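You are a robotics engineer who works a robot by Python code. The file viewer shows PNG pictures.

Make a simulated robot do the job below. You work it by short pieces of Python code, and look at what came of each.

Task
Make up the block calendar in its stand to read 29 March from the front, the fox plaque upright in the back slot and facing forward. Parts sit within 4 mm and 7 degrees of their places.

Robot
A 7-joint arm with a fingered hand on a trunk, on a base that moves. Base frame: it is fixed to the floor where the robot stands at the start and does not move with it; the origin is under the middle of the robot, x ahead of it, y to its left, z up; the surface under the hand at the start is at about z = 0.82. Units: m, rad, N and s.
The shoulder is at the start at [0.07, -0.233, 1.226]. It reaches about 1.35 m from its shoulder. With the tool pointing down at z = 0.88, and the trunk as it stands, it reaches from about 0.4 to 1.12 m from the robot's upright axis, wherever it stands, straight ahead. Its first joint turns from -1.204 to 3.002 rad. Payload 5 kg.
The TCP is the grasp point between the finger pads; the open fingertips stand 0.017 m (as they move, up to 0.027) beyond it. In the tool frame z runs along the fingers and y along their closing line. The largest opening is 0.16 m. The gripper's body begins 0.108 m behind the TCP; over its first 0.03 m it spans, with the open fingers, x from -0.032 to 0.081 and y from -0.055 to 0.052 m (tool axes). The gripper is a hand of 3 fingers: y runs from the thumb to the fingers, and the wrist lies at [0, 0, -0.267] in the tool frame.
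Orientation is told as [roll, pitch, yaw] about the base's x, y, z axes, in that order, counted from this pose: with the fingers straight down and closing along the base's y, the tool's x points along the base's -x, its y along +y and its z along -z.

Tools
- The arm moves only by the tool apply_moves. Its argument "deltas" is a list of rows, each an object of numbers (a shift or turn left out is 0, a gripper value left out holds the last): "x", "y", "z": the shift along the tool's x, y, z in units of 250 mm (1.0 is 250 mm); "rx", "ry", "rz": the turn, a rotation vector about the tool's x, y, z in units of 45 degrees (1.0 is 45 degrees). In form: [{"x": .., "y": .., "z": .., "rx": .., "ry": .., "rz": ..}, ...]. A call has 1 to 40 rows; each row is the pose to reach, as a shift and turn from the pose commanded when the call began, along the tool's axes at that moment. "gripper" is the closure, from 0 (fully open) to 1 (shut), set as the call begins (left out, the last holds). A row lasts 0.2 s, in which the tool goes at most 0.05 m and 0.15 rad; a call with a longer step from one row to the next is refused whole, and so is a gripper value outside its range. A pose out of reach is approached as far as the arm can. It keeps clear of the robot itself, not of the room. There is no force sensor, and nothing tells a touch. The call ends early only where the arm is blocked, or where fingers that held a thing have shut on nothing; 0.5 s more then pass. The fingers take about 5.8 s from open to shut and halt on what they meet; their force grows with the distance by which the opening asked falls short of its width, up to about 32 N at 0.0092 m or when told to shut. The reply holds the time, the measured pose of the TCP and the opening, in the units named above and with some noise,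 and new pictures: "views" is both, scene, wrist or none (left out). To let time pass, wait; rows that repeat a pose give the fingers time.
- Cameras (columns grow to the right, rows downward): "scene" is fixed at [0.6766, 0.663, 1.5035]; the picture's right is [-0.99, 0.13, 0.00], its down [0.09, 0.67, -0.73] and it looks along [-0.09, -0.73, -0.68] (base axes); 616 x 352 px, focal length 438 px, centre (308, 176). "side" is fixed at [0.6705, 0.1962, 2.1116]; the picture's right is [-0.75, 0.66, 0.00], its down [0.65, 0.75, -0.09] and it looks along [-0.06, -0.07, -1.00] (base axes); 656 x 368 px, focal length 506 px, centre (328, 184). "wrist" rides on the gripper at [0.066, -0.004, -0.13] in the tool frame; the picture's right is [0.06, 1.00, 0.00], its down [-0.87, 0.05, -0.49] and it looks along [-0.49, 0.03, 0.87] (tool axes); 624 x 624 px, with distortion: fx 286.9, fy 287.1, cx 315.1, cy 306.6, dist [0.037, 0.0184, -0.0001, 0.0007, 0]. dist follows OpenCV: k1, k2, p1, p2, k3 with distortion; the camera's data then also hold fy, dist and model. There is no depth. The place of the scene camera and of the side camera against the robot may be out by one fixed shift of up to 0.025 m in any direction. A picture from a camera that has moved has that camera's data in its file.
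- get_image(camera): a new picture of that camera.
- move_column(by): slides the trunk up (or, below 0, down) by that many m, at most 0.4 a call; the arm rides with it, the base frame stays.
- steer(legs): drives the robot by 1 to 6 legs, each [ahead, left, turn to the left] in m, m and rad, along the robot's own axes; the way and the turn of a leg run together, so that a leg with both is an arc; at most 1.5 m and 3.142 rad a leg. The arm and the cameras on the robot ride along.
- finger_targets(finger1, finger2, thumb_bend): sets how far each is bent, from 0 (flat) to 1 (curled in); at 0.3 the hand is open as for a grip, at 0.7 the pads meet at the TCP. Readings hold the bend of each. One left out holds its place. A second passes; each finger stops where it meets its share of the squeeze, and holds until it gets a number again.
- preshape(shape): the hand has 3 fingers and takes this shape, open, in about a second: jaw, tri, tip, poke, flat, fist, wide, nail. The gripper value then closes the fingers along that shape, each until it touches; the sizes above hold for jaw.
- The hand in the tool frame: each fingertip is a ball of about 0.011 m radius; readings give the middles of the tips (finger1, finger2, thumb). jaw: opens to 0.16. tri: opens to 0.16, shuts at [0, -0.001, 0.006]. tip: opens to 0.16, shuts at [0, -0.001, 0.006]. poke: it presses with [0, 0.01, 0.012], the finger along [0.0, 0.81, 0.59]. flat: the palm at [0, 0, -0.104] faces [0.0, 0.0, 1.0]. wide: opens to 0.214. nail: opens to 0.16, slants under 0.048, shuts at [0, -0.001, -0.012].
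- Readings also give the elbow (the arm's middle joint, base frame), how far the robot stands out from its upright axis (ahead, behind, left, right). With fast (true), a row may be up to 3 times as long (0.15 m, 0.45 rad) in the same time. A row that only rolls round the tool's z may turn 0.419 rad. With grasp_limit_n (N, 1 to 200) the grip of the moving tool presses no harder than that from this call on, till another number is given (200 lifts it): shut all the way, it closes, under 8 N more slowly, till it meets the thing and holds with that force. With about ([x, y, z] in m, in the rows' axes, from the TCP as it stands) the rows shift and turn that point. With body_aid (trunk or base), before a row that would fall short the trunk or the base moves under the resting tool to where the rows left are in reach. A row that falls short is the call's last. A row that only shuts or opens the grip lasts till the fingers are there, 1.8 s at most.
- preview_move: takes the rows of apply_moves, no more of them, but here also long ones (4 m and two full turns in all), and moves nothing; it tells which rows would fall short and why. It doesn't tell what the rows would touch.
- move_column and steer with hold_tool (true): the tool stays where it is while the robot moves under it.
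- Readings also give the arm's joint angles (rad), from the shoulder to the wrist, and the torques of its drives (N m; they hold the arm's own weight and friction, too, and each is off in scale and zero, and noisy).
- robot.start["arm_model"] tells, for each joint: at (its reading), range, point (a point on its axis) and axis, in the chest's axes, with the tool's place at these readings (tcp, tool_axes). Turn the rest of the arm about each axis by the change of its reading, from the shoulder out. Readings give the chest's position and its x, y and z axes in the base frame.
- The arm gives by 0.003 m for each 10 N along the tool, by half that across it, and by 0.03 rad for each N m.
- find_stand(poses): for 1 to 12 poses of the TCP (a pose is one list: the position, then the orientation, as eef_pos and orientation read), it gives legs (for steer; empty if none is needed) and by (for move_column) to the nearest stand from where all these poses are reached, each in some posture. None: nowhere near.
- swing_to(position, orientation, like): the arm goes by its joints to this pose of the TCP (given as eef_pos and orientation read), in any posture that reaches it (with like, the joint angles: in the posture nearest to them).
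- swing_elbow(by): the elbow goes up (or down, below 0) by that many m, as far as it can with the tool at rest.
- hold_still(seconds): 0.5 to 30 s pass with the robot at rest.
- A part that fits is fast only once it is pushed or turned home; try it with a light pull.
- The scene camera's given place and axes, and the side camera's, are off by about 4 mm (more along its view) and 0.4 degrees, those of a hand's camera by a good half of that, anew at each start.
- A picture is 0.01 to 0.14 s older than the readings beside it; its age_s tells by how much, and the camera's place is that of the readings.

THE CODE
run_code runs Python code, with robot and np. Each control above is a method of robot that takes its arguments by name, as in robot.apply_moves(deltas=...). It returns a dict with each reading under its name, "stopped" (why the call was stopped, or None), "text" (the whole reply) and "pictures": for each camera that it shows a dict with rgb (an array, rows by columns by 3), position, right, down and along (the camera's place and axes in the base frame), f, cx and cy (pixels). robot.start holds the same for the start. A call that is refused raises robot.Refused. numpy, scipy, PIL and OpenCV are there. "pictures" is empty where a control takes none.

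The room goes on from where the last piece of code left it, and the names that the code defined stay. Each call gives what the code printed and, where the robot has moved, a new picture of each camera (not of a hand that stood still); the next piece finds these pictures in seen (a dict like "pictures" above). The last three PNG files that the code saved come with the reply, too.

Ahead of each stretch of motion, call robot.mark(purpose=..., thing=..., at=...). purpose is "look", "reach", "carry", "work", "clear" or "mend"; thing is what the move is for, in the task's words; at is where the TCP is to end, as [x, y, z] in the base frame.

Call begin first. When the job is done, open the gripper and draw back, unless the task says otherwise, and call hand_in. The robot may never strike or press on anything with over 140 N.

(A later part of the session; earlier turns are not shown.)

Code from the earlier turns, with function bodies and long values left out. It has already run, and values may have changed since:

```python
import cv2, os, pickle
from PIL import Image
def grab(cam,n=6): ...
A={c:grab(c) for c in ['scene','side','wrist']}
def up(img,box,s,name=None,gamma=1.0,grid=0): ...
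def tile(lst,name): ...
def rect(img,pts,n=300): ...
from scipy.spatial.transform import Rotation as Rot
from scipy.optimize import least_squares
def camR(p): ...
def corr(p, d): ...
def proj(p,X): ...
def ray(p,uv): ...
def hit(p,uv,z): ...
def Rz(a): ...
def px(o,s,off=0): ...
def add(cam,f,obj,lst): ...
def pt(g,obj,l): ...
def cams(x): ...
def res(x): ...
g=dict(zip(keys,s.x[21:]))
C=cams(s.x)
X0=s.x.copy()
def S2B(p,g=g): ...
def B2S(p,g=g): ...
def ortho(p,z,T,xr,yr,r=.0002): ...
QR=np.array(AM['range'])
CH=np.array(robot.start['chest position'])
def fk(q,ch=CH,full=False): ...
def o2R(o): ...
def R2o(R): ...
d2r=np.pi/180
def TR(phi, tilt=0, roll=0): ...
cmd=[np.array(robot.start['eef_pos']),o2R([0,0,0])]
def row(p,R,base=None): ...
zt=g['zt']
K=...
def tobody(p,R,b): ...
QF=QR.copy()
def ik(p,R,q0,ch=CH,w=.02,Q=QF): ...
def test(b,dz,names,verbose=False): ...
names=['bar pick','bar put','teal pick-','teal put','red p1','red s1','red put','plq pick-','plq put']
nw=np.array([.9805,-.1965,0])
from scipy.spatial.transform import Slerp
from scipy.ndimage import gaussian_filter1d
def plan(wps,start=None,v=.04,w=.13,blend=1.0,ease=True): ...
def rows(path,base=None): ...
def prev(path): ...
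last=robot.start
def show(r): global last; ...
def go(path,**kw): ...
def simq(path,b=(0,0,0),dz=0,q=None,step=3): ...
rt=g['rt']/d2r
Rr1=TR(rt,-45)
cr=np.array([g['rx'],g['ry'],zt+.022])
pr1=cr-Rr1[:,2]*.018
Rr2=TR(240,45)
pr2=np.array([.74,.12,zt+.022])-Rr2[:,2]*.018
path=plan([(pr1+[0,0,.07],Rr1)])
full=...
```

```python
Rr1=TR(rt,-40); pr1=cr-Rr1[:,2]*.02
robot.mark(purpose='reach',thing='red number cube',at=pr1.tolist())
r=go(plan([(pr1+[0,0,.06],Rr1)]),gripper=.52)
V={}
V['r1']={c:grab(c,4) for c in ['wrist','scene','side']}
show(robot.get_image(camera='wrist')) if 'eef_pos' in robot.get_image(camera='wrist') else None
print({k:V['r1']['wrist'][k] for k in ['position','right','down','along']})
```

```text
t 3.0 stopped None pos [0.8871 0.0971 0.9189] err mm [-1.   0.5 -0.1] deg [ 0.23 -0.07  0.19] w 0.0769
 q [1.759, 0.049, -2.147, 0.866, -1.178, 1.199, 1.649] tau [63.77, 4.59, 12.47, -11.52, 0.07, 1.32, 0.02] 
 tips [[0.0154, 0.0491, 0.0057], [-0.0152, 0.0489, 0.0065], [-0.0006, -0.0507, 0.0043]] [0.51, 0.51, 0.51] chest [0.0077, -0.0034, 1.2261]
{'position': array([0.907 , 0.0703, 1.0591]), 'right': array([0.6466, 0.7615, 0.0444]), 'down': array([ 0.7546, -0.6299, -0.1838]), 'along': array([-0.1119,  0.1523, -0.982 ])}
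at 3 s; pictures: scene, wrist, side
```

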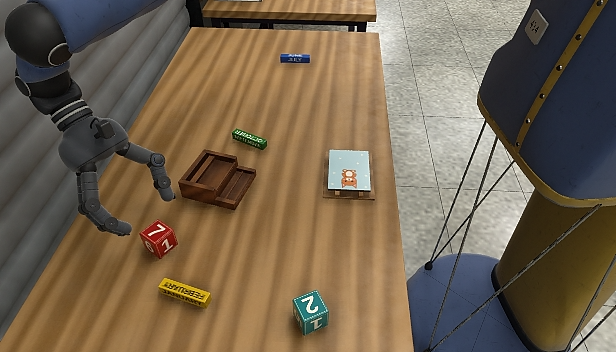

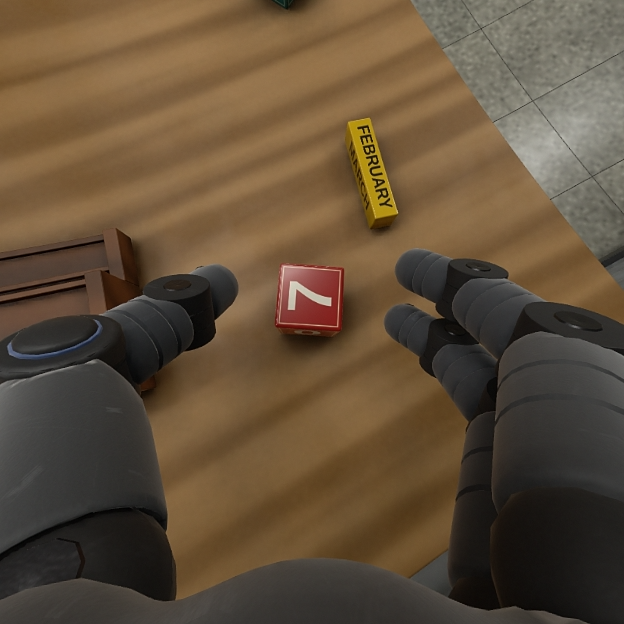

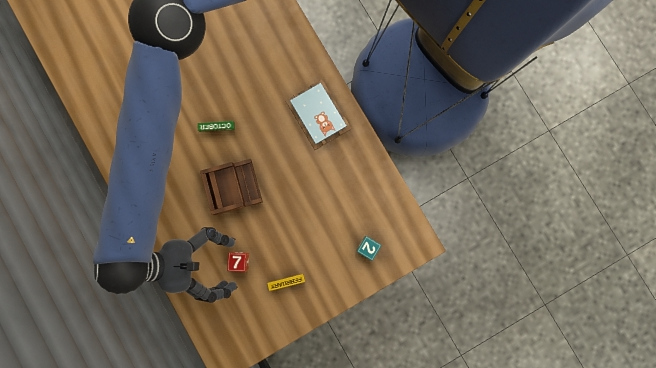

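```python
def boxE(c,R,h):
    E=[]
    for ax in range(3):
        for s1 in(-1,1):
            for s2 in(-1,1):
                a=np.zeros(3);a[(ax+1)%3]=s1;a[(ax+2)%3]=s2;b=a.copy();a[ax]=-1;b[ax]=1
                E.append((c+R@(a*h),c+R@(b*h)))
    return E
def over(p,box,s,E=[],pts=[],gamma=.7,col=(0,255,0),grid=20):
    im=up(p['rgb'],box,s,None,gamma,grid)
    f=lambda uv:(uv+.5-np.array(box[:2]))*s
    for a,b in E:
        uv=f(proj(p,np.linspace(a,b,6)));cv2.polylines(im,[np.int32(uv*16)],False,col,1,cv2.LINE_AA,4)
    for c,rad in pts:
        d=c-p['position'];d/=np.linalg.norm(d);u=np.cross(d,[.3,.2,.9]);u/=np.linalg.norm(u);v=np.cross(d,u);t=np.linspace(0,2*np.pi,30)[:,None]
        cv2.polylines(im,[np.int32(f(proj(p,c+rad*(u*np.cos(t)+v*np.sin(t))))*16)],False,(255,255,0),1,cv2.LINE_AA,4)
    return im
def standE(g):
    R=Rz(g['st'])
    return boxE(S2B([-g['sD1']/2,0,g['sH2']/2],g),R,np.array([g['sD1'],g['sW'],g['sH2']])/2)+boxE(S2B([-(g['sD1']+g['sD2'])/2,0,g['sH1']/2],g),R,np.array([g['sD2']-g['sD1'],g['sW'],g['sH1']])/2)
def allE(g):
    return boxE(np.array([g['rx'],g['ry'],g['zt']+g['a']/2]),Rz(g['rt']),np.ones(3)*g['a']/2)+boxE(np.array([g['bx'],g['by'],g['zt']+g['bw']/2]),Rz(g['bt']),np.array([g['bL'],g['bw'],g['bw']])/2)+standE(g)
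def tips(r=None):
    r=r or last
    return [(np.array(r['eef_pos'])+o2R(r['orientation'])@t,.011) for t in np.array(r['fingertips'])]
def fixed(p,k):
    q=dict(C[k]);q['rgb']=p['rgb'];return q
W=corr(V['r1']['wrist'],X0[15:21])
Image.fromarray(over(W,(0,100,480,400),3.5,allE(g),tips())).save('a.png')
tile([over(fixed(V['r1']['scene'],'scene'),(50,110,190,250),6,[],tips()),over(fixed(V['r1']['side'],'side'),(150,215,255,315),8,[],tips())],'b.png')
up(V['r1']['side']['rgb'],(190,150,270,225),12,'c.png',0.6,10)
```

```text
at 3 s; pictures: a.png, b.png, c.png
```

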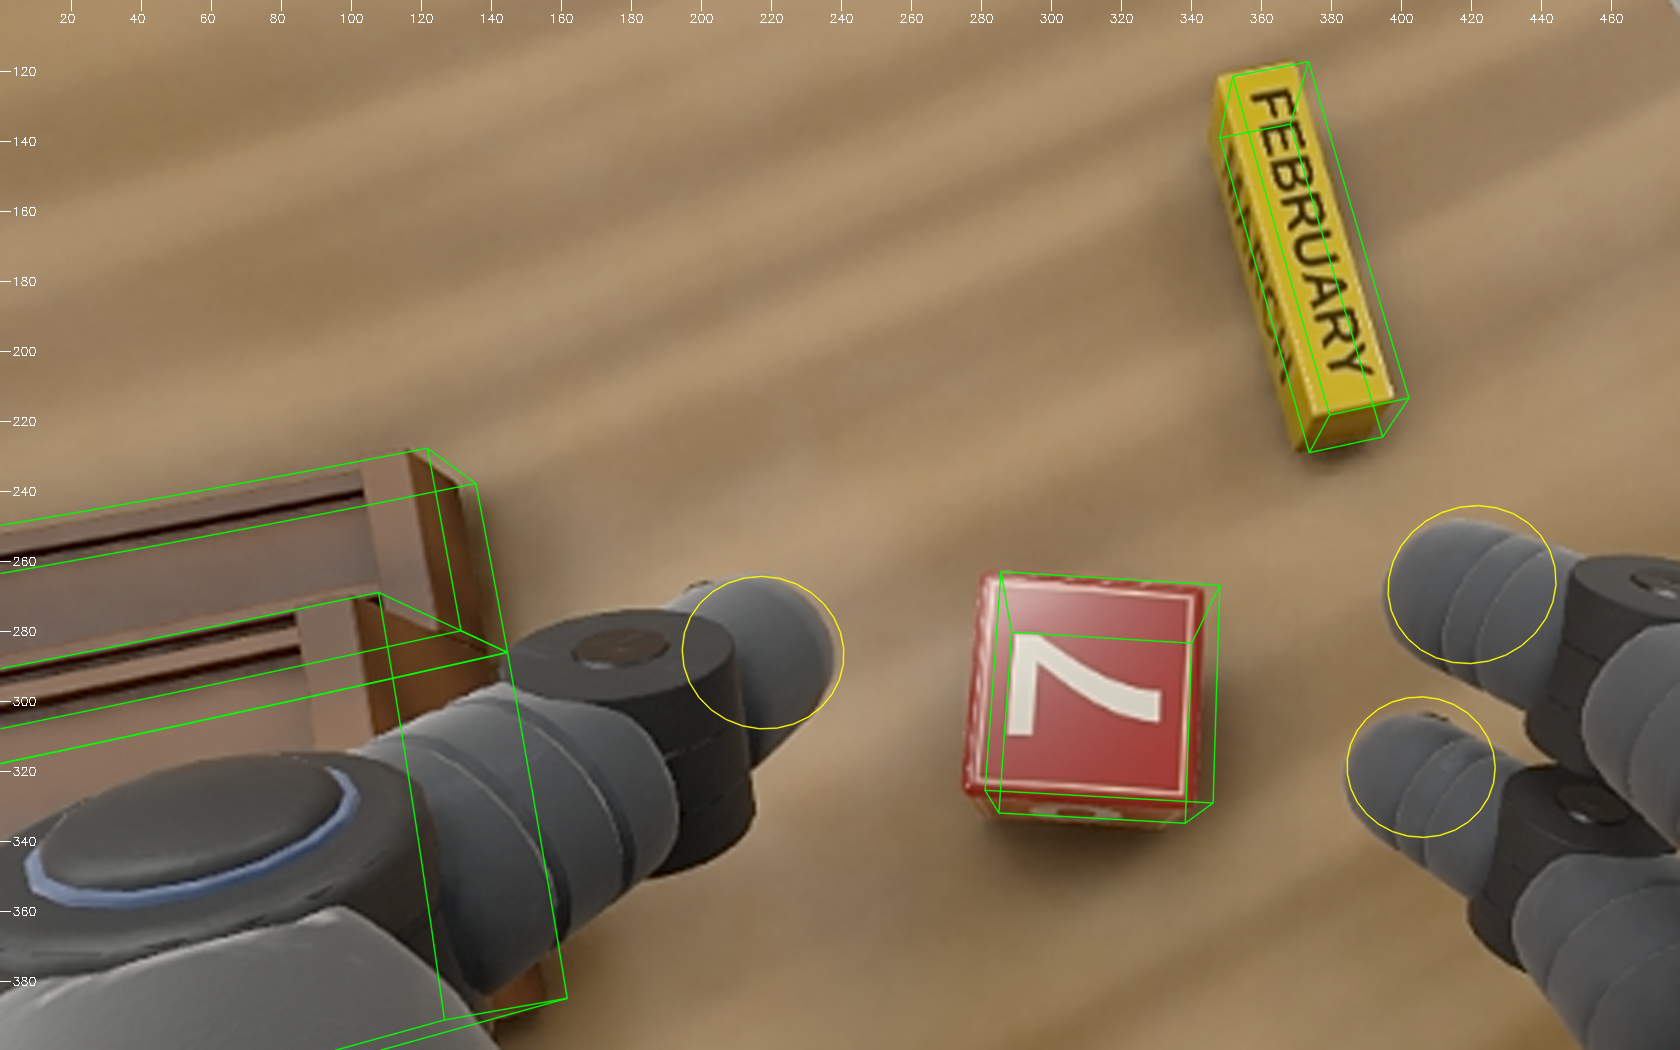

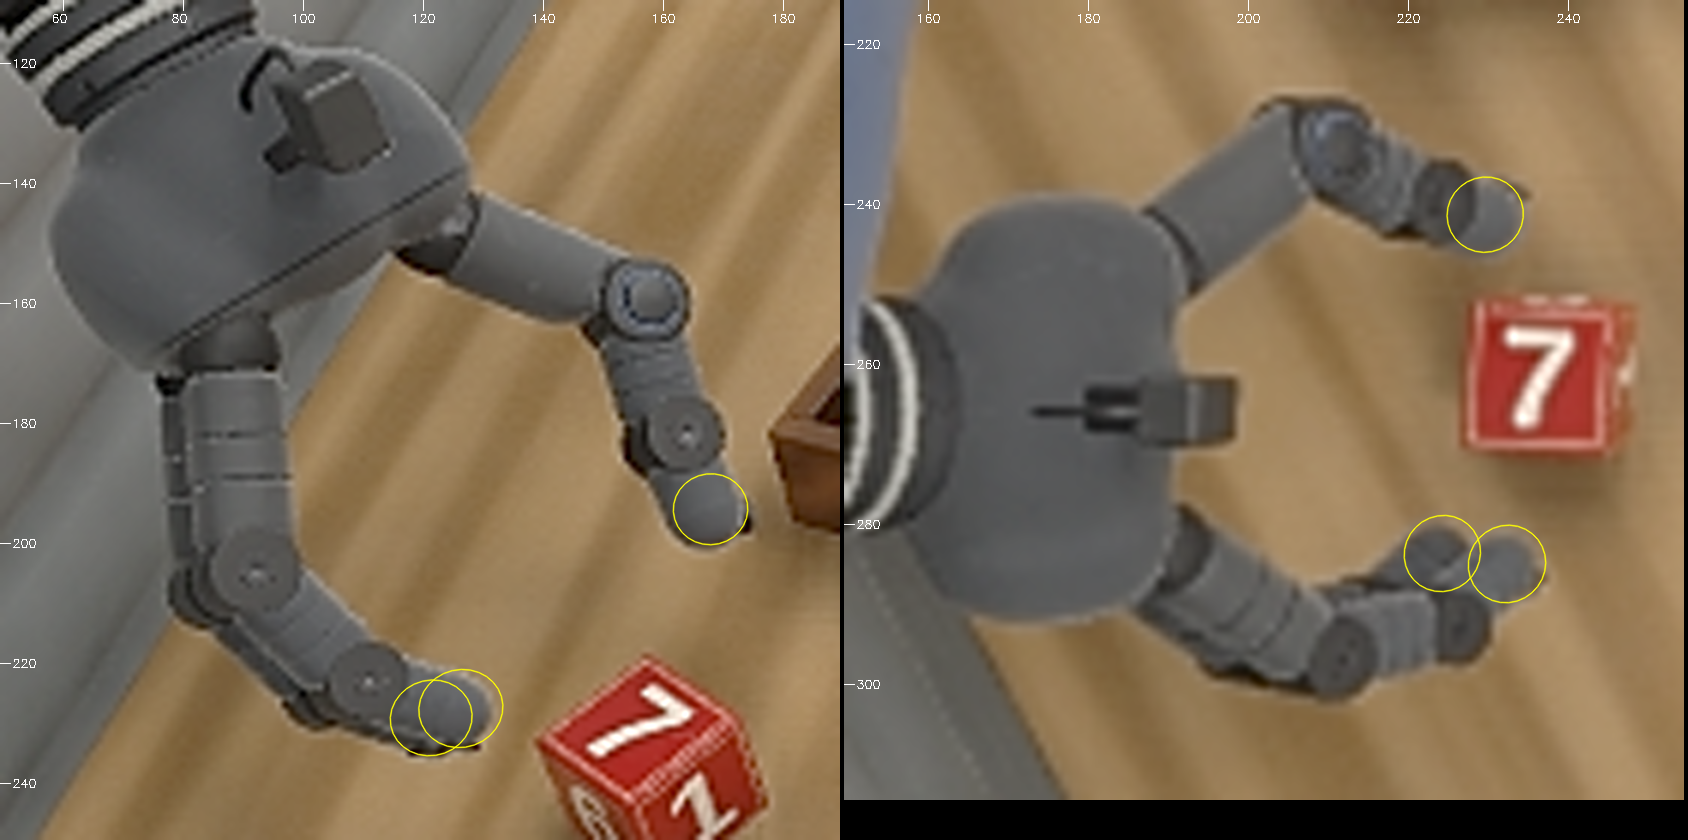

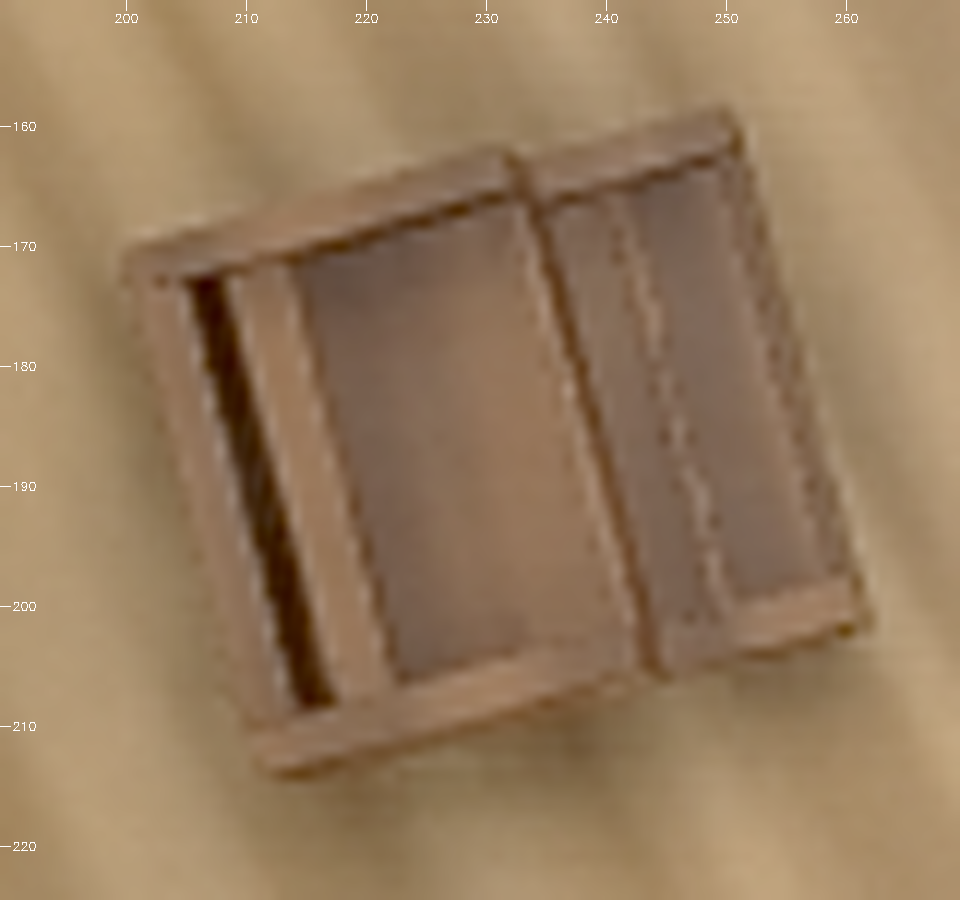

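```python
for r_,p_ in [(robot.start,A['wrist']),(last,V['r1']['wrist'])]:
    Rt=o2R(r_['orientation']);print(Rt.T@(p_['position']-r_['eef_pos']),Rot.from_matrix(Rt.T@camR(p_)).as_rotvec())
src=r'''
from scipy.ndimage import map_coordinates
SN=['D1','D2','W','Wi','H1','H2','xb','Hb','xd1','xd2','Hd','Hf','xl1','xl2','Hl','H0','xr1','xr2','Hr','xf','Hfl']
def pose(v):
    return np.array(v[:3]),Rot.from_rotvec(v[3:6]).as_matrix()
def geom(kind,P):
    """lines (a,b,type,normal) and boxes (lo,hi) in the thing's own frame"""
    L=[];B=[]
    if kind=='cube':
        a,b=P['cube'];h=a/2
        for ax in range(3):
            for s in(-1,1):
                n=np.zeros(3);n[ax]=s;u=np.zeros(3);u[(ax+1)%3]=b;v=np.zeros(3);v[(ax+2)%3]=b
                c=n*h
                for p,q in[(u+v,u-v),(u-v,-u-v),(-u-v,-u+v),(-u+v,u+v)]: L.append((c+p,c+q,1,n))
        B=[(-np.ones(3)*h,np.ones(3)*h)]
    elif kind in('bar','plq'):
        h=np.array([P['bar'][0],P['bar'][1],P['bar'][1]])/2 if kind=='bar' else P['plq']/2
        L=[(a,b,0,None) for a,b in boxE(np.zeros(3),np.eye(3),h)];B=[(-h,h)]
    else:
        D1,D2,W,Wi,H1,H2,xb,Hb,xd1,xd2,Hd,Hf,xl1,xl2,Hl,H0,xr1,xr2,Hr,xf,Hfl=P['stand']
        pr=[(0,0),(0,Hb),(xb,Hb),(xd1,Hd),(xd2,Hd),(xd2,Hf),(xl1,Hf),(xl1,Hl),(xl2,Hl),(xl2,H0),(xr1,H0),(xr1,Hr),(xr2,Hr),(xr2,H0),(xf,H0),(xf,Hfl),(D2,Hfl),(D2,0)]
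        ar=np.array
        for x,z in pr: L.append((ar([-x,-Wi/2,z]),ar([-x,Wi/2,z]),0,None))
        ol=[(0,0),(0,H2),(D1,H2),(D1,H1),(D2,H1),(D2,0),(0,0)]
        for s in(-1,1):
            for (x,z),(x2,z2) in zip(ol[:-1],ol[1:]):
                L.append((ar([-x,s*W/2,z]),ar([-x2,s*W/2,z2]),0,None))
                L.append((ar([-x,s*W/2,z]),ar([-x,s*Wi/2,z]),0,None))
            for x,x2,z in[(xb,D1,H2),(D1,D2,H1),(xd1,xd2,Hd),(xd2,xl1,Hf),(xl2,xr1,H0),(xr2,xf,H0)]:
                L.append((ar([-x,s*Wi/2,z]),ar([-x2,s*Wi/2,z]),0,None))
            y0,y1=sorted([s*Wi/2,s*W/2])
            B+=[(ar([-D1,y0,0]),ar([0,y1,H2])),(ar([-D2,y0,0]),ar([0,y1,H1]))]
        for x,x2,z in[(0,xb,Hb),(xd1,xd2,Hd),(xd1,xl2,Hf),(xl1,xl2,Hl),(0,D2,H0),(xr1,xr2,Hr),(xf,D2,Hfl)]:
            B.append((ar([-x2,-W/2,0]),ar([-x,W/2,z])))
    return L,B
def opose(kind,key,P,view=None):
    v=P[key]
    if len(v)==3:   # x,y,yaw on the table
        h={'cube':P['cube'][0]/2,'bar':P['bar'][1]/2,'stand':0}[kind]
        return np.array([v[0],v[1],P['zt'][0]+h]),Rz(v[2])
    if len(v)==4: return np.array(v[:3]),Rz(v[3])
    p,R=pose(v)
    if key.startswith('h_'):  # in the hand
        tp,tR=vtool(view,P); return tp+tR@p,tR@R
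    return p,R
def vtool(view,P):
    tp,tR=view['tool'];d=P['n_'+view['name']]
    return tp+d[:3],Rot.from_rotvec(d[3:]).as_matrix()@tR
def vcam(view,P):
    k=view['cam']
    if k=='wrist':
        tp,tR=vtool(view,P);q=dict(view['pic']);q['position']=tp+tR@CT[0];q['right'],q['down'],q['along']=(tR@CT[1]).T
        return corr(q,P['c_wrist'])
    q=corr(view['pic'],P['c_'+k]);q['position']=q['position']+P['shift'];return q
def addview(name,cam,pic,objs,tp=None):
    v=dict(name=name,cam=cam,pic=pic,objs=objs)
    im=pic['rgb'];hsv=cv2.cvtColor(cv2.GaussianBlur(im,(3,3),0),cv2.COLOR_RGB2HSV)
    m=((hsv[...,1]<70)&(hsv[...,2]<135))|(hsv[...,2]<(38 if cam=='wrist' else 0))
    m=cv2.morphologyEx(m.astype(np.uint8),cv2.MORPH_OPEN,np.ones((9,9) if cam=='wrist' else (4,4)))
    v['mask']=cv2.dilate(m,np.ones((11,11) if cam=='wrist' else (5,5)))
    v['im']=im.astype(np.float32)
    if cam=='wrist':
        R=camR(pic)@CT[1].T;v['tool']=(pic['position']-R@CT[0],R)
        PAR['n_'+name]=np.zeros(6);PRI['n_'+name]=(np.zeros(6),np.array([.0003]*3+[.001]*3))
    VIEWS[name]=v;return v
def visible(o,X,solids):
    ok=np.ones(len(X),bool)
    for p,R,B in solids:
        ol=(o-p)@R;d=(X-p)@R-ol;d[np.abs(d)<1e-9]=1e-9
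        for lo,hi in B:
            t1=(lo+1e-4-ol)/d;t2=(hi-1e-4-ol)/d
            tn=np.minimum(t1,t2).max(1);tf=np.maximum(t1,t2).min(1)
            ok&=~((tn<tf)&(tn<1)&(tf>0))
    return ok
def samples(view,P,step=3):
    cam=vcam(view,P);o=cam['position'];out=[]
    G={k:geom(k,P) for k,_ in view['objs']}
    sol=[(*opose(k,key,P,view),G[k][1]) for k,key in view['objs']]
    Hh,Ww=view['mask'].shape
    for oi,(k,key) in enumerate(view['objs']):
        p,R=sol[oi][:2]
        for li,(a,b,ty,n) in enumerate(G[k][0]):
            a=p+R@a;b=p+R@b
            if min((a-o)@cam['along'],(b-o)@cam['along'])<.02: continue
            if n is not None and (R@n)@(o-a)/np.linalg.norm(o-a)<.3: continue
            uv=proj(cam,[a,b]);ln=np.linalg.norm(uv[1]-uv[0])
            if ln<6 or ln>2000: continue
            t=np.linspace(2.5/ln,1-2.5/ln,int(min(25,max(2,ln/step))));X=a+t[:,None]*(b-a)
            u=proj(cam,X);d=proj(cam,X+(b-a)*1e-3)-u;d/=np.linalg.norm(d,axis=1)[:,None];nn=np.c_[-d[:,1],d[:,0]]
            ok=visible(o,X,sol)&(u[:,0]>4)&(u[:,0]<Ww-5)&(u[:,1]>4)&(u[:,1]<Hh-5)
            for i in np.where(ok)[0]:
                if not view['mask'][int(u[i,1]+.5),int(u[i,0]+.5)]: out.append((oi,li,t[i],*u[i],*nn[i],ty))
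    return np.array(out).reshape(-1,8)
def measure(view,P,rng):
    S=samples(view,P);M=[]
    if len(S)==0: return np.zeros((0,8))
    s=np.arange(-rng-2,rng+2.01,.25)
    pr=0
    for tt in(-1,0,1):
        U=S[:,None,3:5]+s[None,:,None]*S[:,None,5:7]+tt*S[:,None,[6,5]]*[1,-1]
        pr=pr+np.stack([cv2.remap(view['im'][...,c],U[...,0].astype(np.float32),U[...,1].astype(np.float32),cv2.INTER_CUBIC) for c in range(3)],-1)/3
    gr=np.linalg.norm(gaussian_filter1d(pr,2,axis=1,order=1),axis=2)*4
    rd=-gaussian_filter1d(pr.min(2),3,axis=1,order=2)*16
    for i,x in enumerate(S):
        # skip where another model line runs too close
        dd=S[:,3:5]-x[3:5];oth=((S[:,0]!=x[0])|(S[:,1]!=x[1]))&(np.abs(dd@[x[6],-x[5]])<5)&(np.abs(S[:,5:7]@x[5:7])>.9)
        near=np.abs(dd[oth]@x[5:7]).min() if oth.any() else 99
        if near<1.6: continue
        f=(rd if x[7] else gr)[i]
        pk=np.where((f[1:-1]>f[:-2])&(f[1:-1]>=f[2:])&(np.abs(s[1:-1])<=min(rng,max(near/2,.8) if rng<3 else 99)))[0]+1
        if len(pk)==0: continue
        j=pk[np.argmax(f[pk]*np.exp(-.5*(s[pk]/rng)**2))]
        if f[j]<3: continue
        off=s[j]+.25*.5*(f[j-1]-f[j+1])/(f[j-1]-2*f[j]+f[j+1])
        M.append((*x[:3],*(x[3:5]+off*x[5:7]),*x[5:7],min(1,f[j]/12)))
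    M=np.array(M).reshape(-1,8)
    for oi,li in set(map(tuple,M[:,:2])):
        m=(M[:,0]==oi)&(M[:,1]==li);M[m,7]*=min(1,np.sqrt(5/m.sum()))
    return M
def vres(view,M,P,G):
    cam=vcam(view,P);X=np.zeros((len(M),3))
    for oi,(k,key) in enumerate(view['objs']):
        m=M[:,0]==oi
        if not m.any(): continue
        gk=(k,P[k].tobytes())
        if gk not in G: G[gk]=np.array([l[:2] for l in geom(k,P)[0]])
        ab=G[gk][M[m,1].astype(int)];p,R=opose(k,key,P,view)
        X[m]=p+(ab[:,0]+M[m,2:3]*(ab[:,1]-ab[:,0]))@R.T
    return ((proj(cam,X)-M[:,3:5])*M[:,5:7]).sum(1) if len(M) else np.zeros(0)
def deps(v):
    d={'zt','c_'+v['cam'],'n_'+v['name']}|{a for o in v['objs'] for a in o}
    if v['cam']!='wrist': d.add('shift')
    return d
def fit(names,free,rngs=(4,2,1.5),quiet=False):
    vs=[VIEWS[n] for n in names];free=list(free);idx={};n=0
    for k in free: idx[k]=n;n+=len(PAR[k])
    for rng in rngs:
        Ms=[measure(v,PAR,rng if v['cam']=='wrist' else min(rng,2)) for v in vs]
        for it in range(4):
            G={};Hs=np.eye(n)*1e-6;gs=np.zeros(n);rms=[]
            for v,M in zip(vs,Ms):
                if len(M)==0: rms.append(None);continue
                r=vres(v,M,PAR,G);J=np.zeros((len(r),n));dp=deps(v)
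                for k in free:
                    if k not in dp: continue
                    for j in range(len(PAR[k])):
                        Q=dict(PAR);Q[k]=PAR[k].copy();Q[k][j]+=1e-6;J[:,idx[k]+j]=(vres(v,M,Q,G)-r)/1e-6
                sc=max(.4,rng/2**(it+.5));w=(M[:,7]/.4)**2/(1+(r/sc)**2)
                Hs+=J.T@(w[:,None]*J);gs+=J.T@(w*r);rms.append((len(r),round(float(np.median(np.abs(r))),2)))
            for k in free:
                sl=slice(idx[k],idx[k]+len(PAR[k]))
                mu,sg=PRI.get(k,(PAR[k],np.full(len(PAR[k]),.05)))
                Hs[sl,sl]+=np.diag(1/sg**2);gs[sl]+=(PAR[k]-mu)/sg**2
            dx=-np.linalg.solve(Hs,gs)
            for k in free: PAR[k]=PAR[k]+dx[idx[k]:idx[k]+len(PAR[k])]
    sd=np.sqrt(np.diag(np.linalg.inv(Hs)))
    if not quiet:
        print(dict(zip(names,rms)))
        for k in free:
            if k=='stand': print({a:(round(float(b)*1e3,1),round(float(c)*1e3,1)) for a,b,c in zip(SN,PAR[k],sd[idx[k]:])})
            elif k.startswith('n_'): print(k,PAR[k])
            else: print(k,PAR[k],'+-',sd[idx[k]:idx[k]+len(PAR[k])])
def fitall(rngs=(2,1.5),names=None):
    names=names or list(VIEWS);d=set().union(*[deps(VIEWS[n]) for n in names])
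    fit(names,[k for k in PAR if k in d],rngs)
def draw(name,box,s,gamma=.7):
    v=VIEWS[name];im=up(v['pic']['rgb'],box,s,None,gamma,20)
    for x in samples(v,PAR):
        u=(x[3:5]+.5-np.array(box[:2]))*s;cv2.circle(im,tuple(np.int32(u*16).tolist()),22,(0,255,0),-1,cv2.LINE_AA,4)
    return im
'''
exec(src)
Rt=o2R(robot.start['orientation']);CT=(Rt.T@(A['wrist']['position']-robot.start['eef_pos']),Rt.T@camR(A['wrist']))
ar=np.array
PAR=dict(zt=ar([g['zt']]),shift=X0[:3].copy(),c_scene=X0[3:9].copy(),c_side=X0[9:15].copy(),c_wrist=X0[15:21].copy(),cube=ar([.0445,.0198]),bar=ar([.0913,.0197]),plq=ar([.0915,.131,.005]),
 stand=ar([81.2,124.3,112.9,93.8,18.2,44.2,10.3,44,17.5,28.3,37,30,76.5,80.3,33.3,8,93.5,97,11,120,11])/1e3,
 st=ar([g['sx'],g['sy'],g['st']]),red0=ar([g['rx'],g['ry'],g['rt']]),teal0=ar([g['tx'],g['ty'],g['tt']]),bar0=ar([g['bx'],g['by'],g['bt']]),plq0=ar([g['px'],g['py'],g['zt']+g['pz']-.0025,g['pt']]))
PRI=dict(zt=(ar([.82]),ar([.006])),shift=(np.zeros(3),np.full(3,.014)),c_scene=(np.zeros(6),ar([.004,.004,.007,.007,.007,.007])),c_side=(np.zeros(6),ar([.004,.004,.007,.007,.007,.007])),c_wrist=(np.zeros(6),ar([.002,.002,.003,.004,.004,.004])),
 stand=(PAR['stand'].copy(),np.full(21,.002)),plq=(PAR['plq'].copy(),ar([.003,.003,.001])))
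VIEWS={}
O0=[('stand','st'),('cube','red0'),('cube','teal0'),('bar','bar0'),('plq','plq0')]
addview('w0','wrist',A['wrist'],O0);addview('sc1','scene',V['r1']['scene'],O0);addview('sd1','side',V['r1']['side'],O0);addview('w1','wrist',V['r1']['wrist'],O0)
keep=PRI.pop('n_w1');PAR['n_w1'][:3]=.003*VIEWS['w1']['pic']['right']
fit(['w1'],['n_w1'],(4,3,2));PRI['n_w1']=keep
fitall((2,2,1.5))
Image.fromarray(draw('w1',(0,100,420,400),4)).save('a.png')
Image.fromarray(draw('w0',(170,180,480,370),5)).save('b.png')
Image.fromarray(draw('sc1',(130,140,385,345),6)).save('c.png')
```

```text
[ 0.0652 -0.0044 -0.1276] [-0.413  -0.3872  1.4728]
[ 0.0652 -0.0055 -0.1284] [-0.4123 -0.3864  1.4726]
{'w1': (368, 0.28)}
n_w1 [ 0.0021  0.0029 -0.001   0.0056 -0.0011  0.0034]
{'w0': (633, 0.11), 'sc1': (414, 0.09), 'sd1': (180, 0.12), 'w1': (360, 0.1)}
zt [0.8235] +- [0.0018]
shift [-0.0118 -0.0087 -0.0113] +- [0.004  0.0047 0.0047]
c_scene [ 0.0014 -0.0024  0.0041 -0.0067 -0.0016 -0.0026] +- [0.0035 0.0035 0.0047 0.0016 0.0024 0.0022]
c_side [ 0.0005  0.002   0.005  -0.0014  0.0018  0.0043] +- [0.0037 0.0035 0.0044 0.0035 0.0038 0.0026]
c_wrist [-0.0014 -0.0027  0.0029 -0.0003  0.0005  0.002 ] +- [0.0016 0.0008 0.0019 0.0016 0.0016 0.0024]
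cube [0.0447 0.0194] +- [0.0002 0.0001]
bar [0.0897 0.0194] +- [0.0003 0.0001]
plq [0.09   0.1288 0.0053] +- [0.0006 0.0008 0.0006]
{'D1': (80.3, 0.3), 'D2': (122.9, 0.4), 'W': (111.6, 0.3), 'Wi': (92.8, 0.3), 'H1': (18.7, 0.3), 'H2': (44.7, 0.3), 'xb': (11.1, 0.3), 'Hb': (44.6, 0.5), 'xd1': (17.0, 0.4), 'xd2': (29.7, 0.4), 'Hd': (37.4, 0.6), 'Hf': (30.4, 0.4), 'xl1': (77.0, 0.3), 'xl2': (80.3, 0.3), 'Hl': (35.5, 0.3), 'H0': (10.7, 0.4), 'xr1': (93.4, 0.7), 'xr2': (97.3, 0.8), 'Hr': (12.0, 1.5), 'xf': (118.2, 0.4), 'Hfl': (13.9, 0.3)}
st [ 0.8227 -0.0749 -0.445 ] +- [0.0009 0.0016 0.0028]
red0 [0.8744 0.103  0.805 ] +- [0.0009 0.0016 0.005 ]
teal0 [0.6129 0.2879 0.309 ] +- [0.001  0.0019 0.0049]
bar0 [ 0.8199  0.2179 -0.4713] +- [0.001  0.0017 0.0033]
plq0 [ 0.4838 -0.0475  0.8399 -0.1872] +- [0.0011 0.002  0.0022 0.006 ]
n_w0 [-0.     -0.0002  0.0001 -0.0004  0.0001 -0.0003]
n_w1 [ 0.      0.0002 -0.0001  0.0003 -0.0005 -0.0001]
at 3 s; pictures: a.png, b.png, c.png
```

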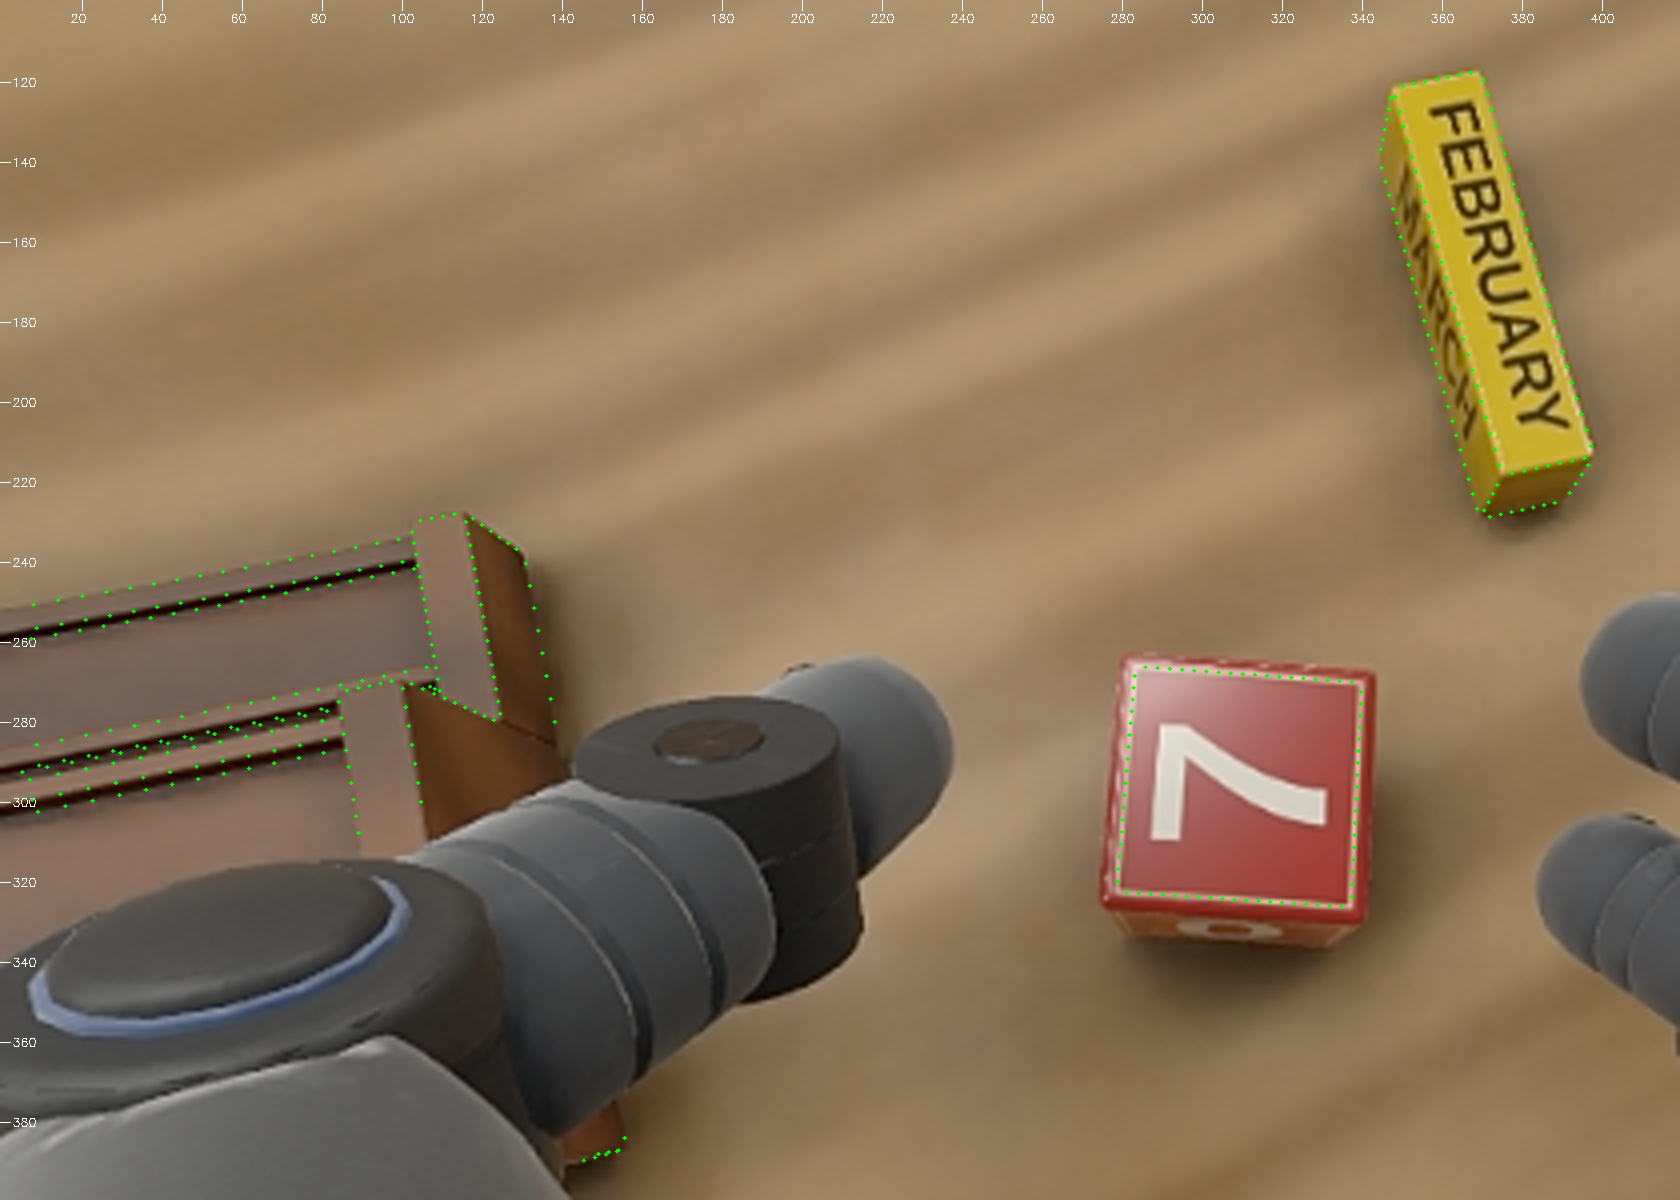

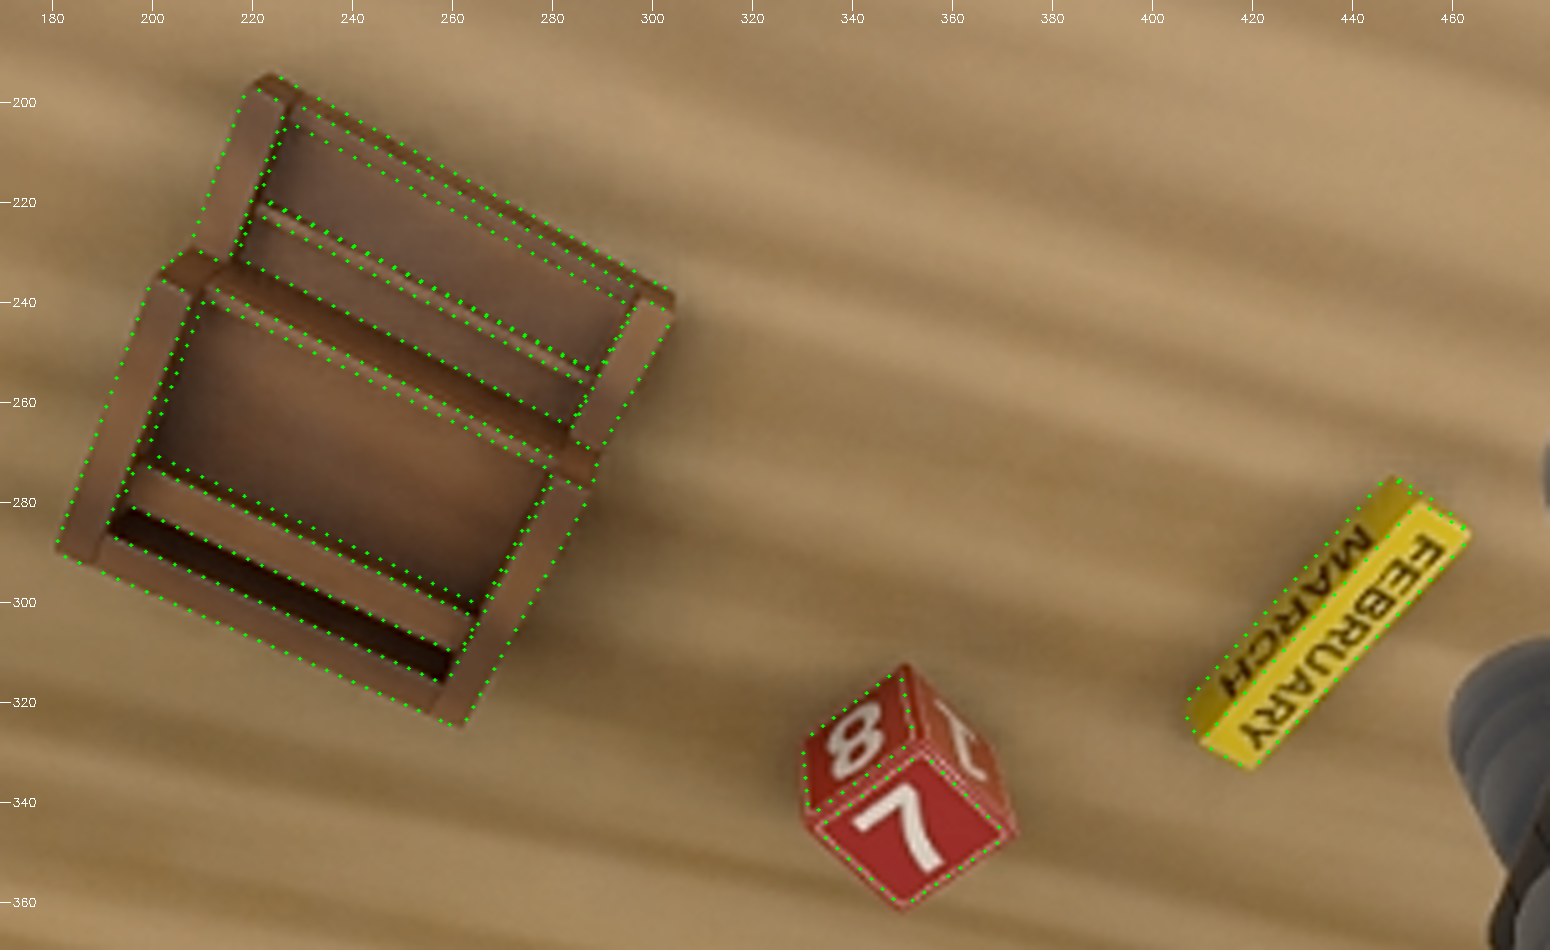

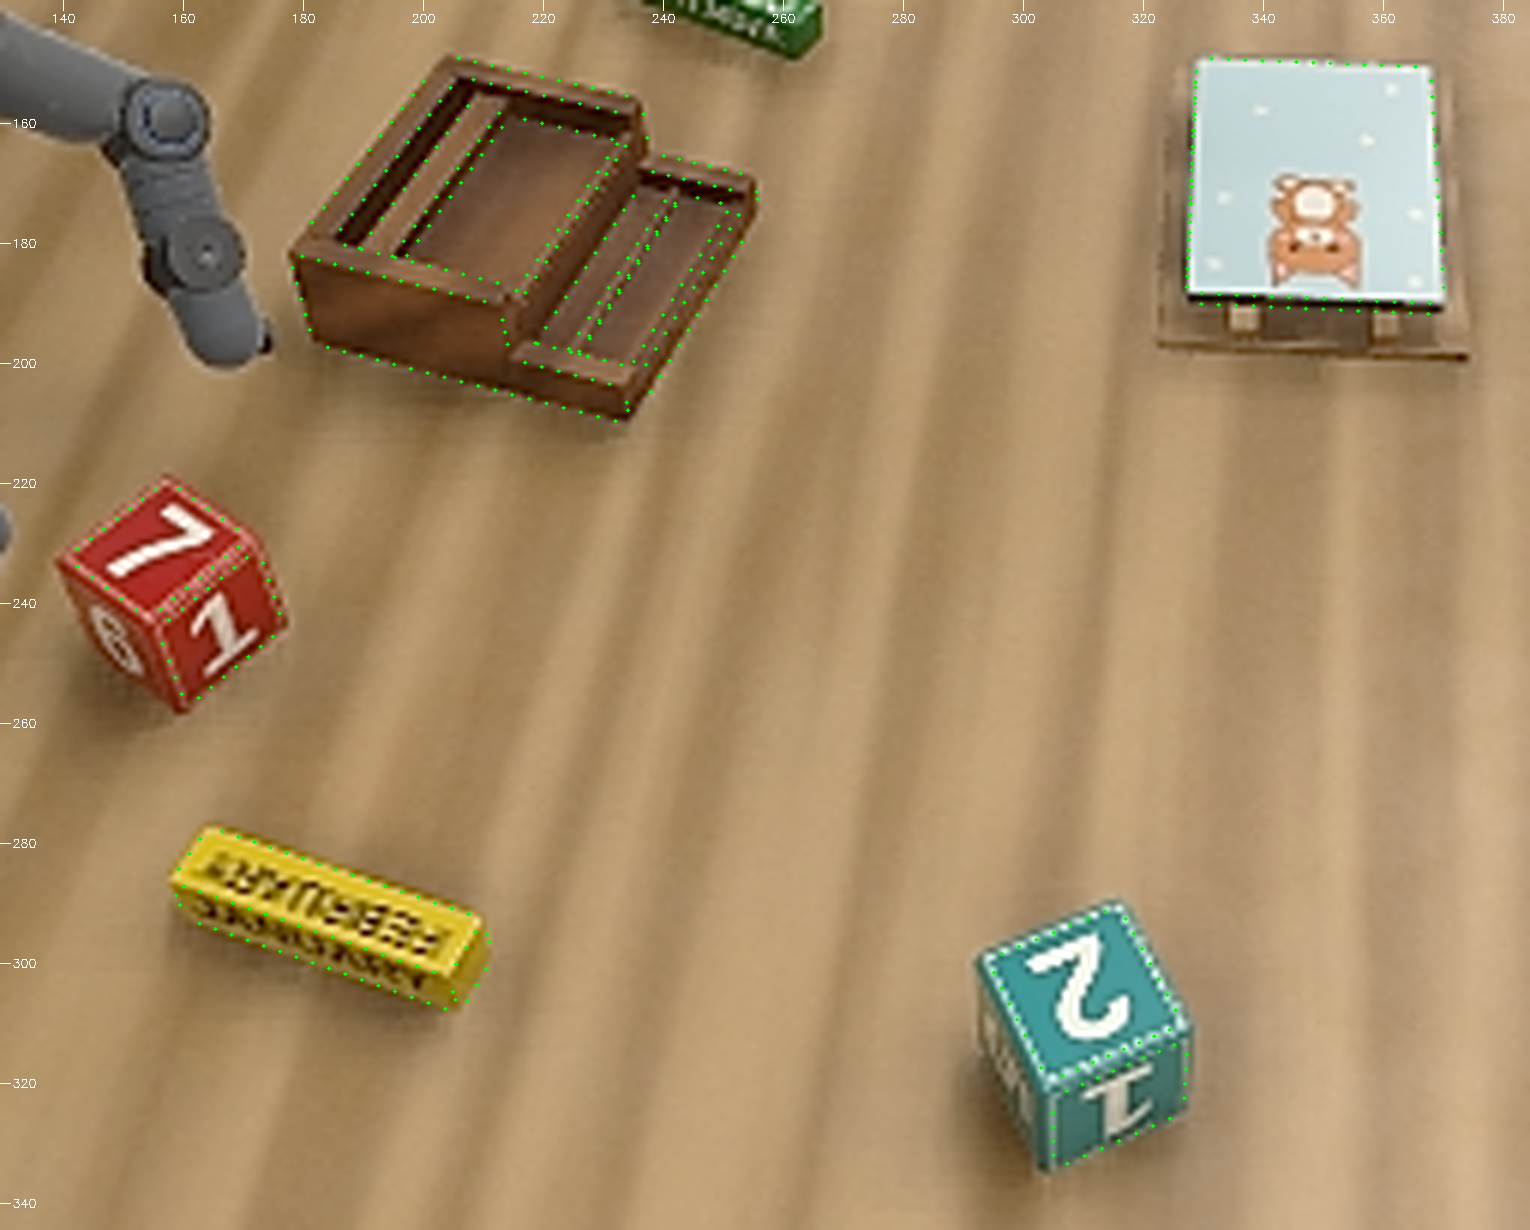

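```python
CT=(ar([.066,-.004,-.130]),CT[1])
addview('w0','wrist',A['wrist'],O0);addview('w1','wrist',V['r1']['wrist'],O0)
fitall((1.5,))
def ttips(name,r=None):
    tp,tR=vtool(VIEWS[name],PAR);return [(tp+tR@t,.011) for t in np.array((r or last)['fingertips'])]
print(VIEWS['w0']['tool'][0],VIEWS['w1']['tool'][0],cmd[0])
Image.fromarray(over(vcam(VIEWS['w1'],PAR),(160,220,480,370),5,[],ttips('w1'))).save('a.png')
tile([over(vcam(VIEWS['sc1'],PAR),(90,160,190,250),8,[],ttips('w1')),over(vcam(VIEWS['sd1'],PAR),(190,220,255,305),9,[],ttips('w1'))],'b.png')
Image.fromarray(over(vcam(VIEWS['w0'],PAR),(70,220,560,370),3.5,[],ttips('w0',robot.start))).save('c.png')
for i in range(3):
    p=robot.get_image(camera='wrist')['pictures']['wrist'];print(p['position'],p['along'])
```

```text
{'w0': (631, 0.11), 'sc1': (412, 0.09), 'sd1': (180, 0.11), 'w1': (370, 0.11)}
zt [0.8235] +- [0.0018]
shift [-0.0119 -0.0087 -0.0114] +- [0.004  0.0047 0.0047]
c_scene [ 0.0015 -0.0024  0.004  -0.0066 -0.0017 -0.0027] +- [0.0035 0.0035 0.0047 0.0016 0.0024 0.0022]
c_side [ 0.0005  0.002   0.005  -0.0014  0.0018  0.0042] +- [0.0037 0.0035 0.0044 0.0035 0.0038 0.0026]
c_wrist [-0.0014 -0.0027  0.0029 -0.0003  0.0005  0.0019] +- [0.0016 0.0008 0.0019 0.0016 0.0016 0.0024]
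cube [0.0447 0.0194] +- [0.0002 0.0001]
bar [0.0897 0.0194] +- [0.0003 0.0001]
plq [0.09   0.1288 0.0053] +- [0.0006 0.0008 0.0006]
{'D1': (80.3, 0.3), 'D2': (122.9, 0.4), 'W': (111.6, 0.3), 'Wi': (92.8, 0.3), 'H1': (18.7, 0.3), 'H2': (44.8, 0.3), 'xb': (11.1, 0.3), 'Hb': (44.7, 0.5), 'xd1': (17.0, 0.4), 'xd2': (29.7, 0.4), 'Hd': (37.4, 0.6), 'Hf': (30.4, 0.4), 'xl1': (76.9, 0.3), 'xl2': (80.3, 0.3), 'Hl': (35.4, 0.3), 'H0': (10.7, 0.4), 'xr1': (93.4, 0.7), 'xr2': (97.3, 0.8), 'Hr': (12.1, 1.5), 'xf': (118.2, 0.4), 'Hfl': (13.8, 0.3)}
st [ 0.8227 -0.0749 -0.4449] +- [0.0009 0.0016 0.0027]
red0 [0.8744 0.103  0.805 ] +- [0.0009 0.0016 0.005 ]
teal0 [0.6129 0.2879 0.3091] +- [0.001  0.0019 0.0049]
bar0 [ 0.8199  0.2179 -0.4711] +- [0.001  0.0017 0.0034]
plq0 [ 0.4839 -0.0475  0.8399 -0.187 ] +- [0.0011 0.002  0.0022 0.006 ]
n_w0 [-0.     -0.0002  0.0001 -0.0004  0.0001 -0.0003]
n_w1 [ 0.      0.0002 -0.0001  0.0003 -0.0005 -0.0001]
[0.6938 0.0403 1.0715] [0.8857 0.0964 0.9172] [0.8881 0.0966 0.919 ]
[0.907  0.0703 1.0591] [-0.1119  0.1523 -0.982 ]
[0.907  0.0703 1.0591] [-0.1119  0.1523 -0.982 ]
[0.907  0.0703 1.0591] [-0.1119  0.1523 -0.982 ]
at 3 s; pictures: a.png, b.png, c.png
```

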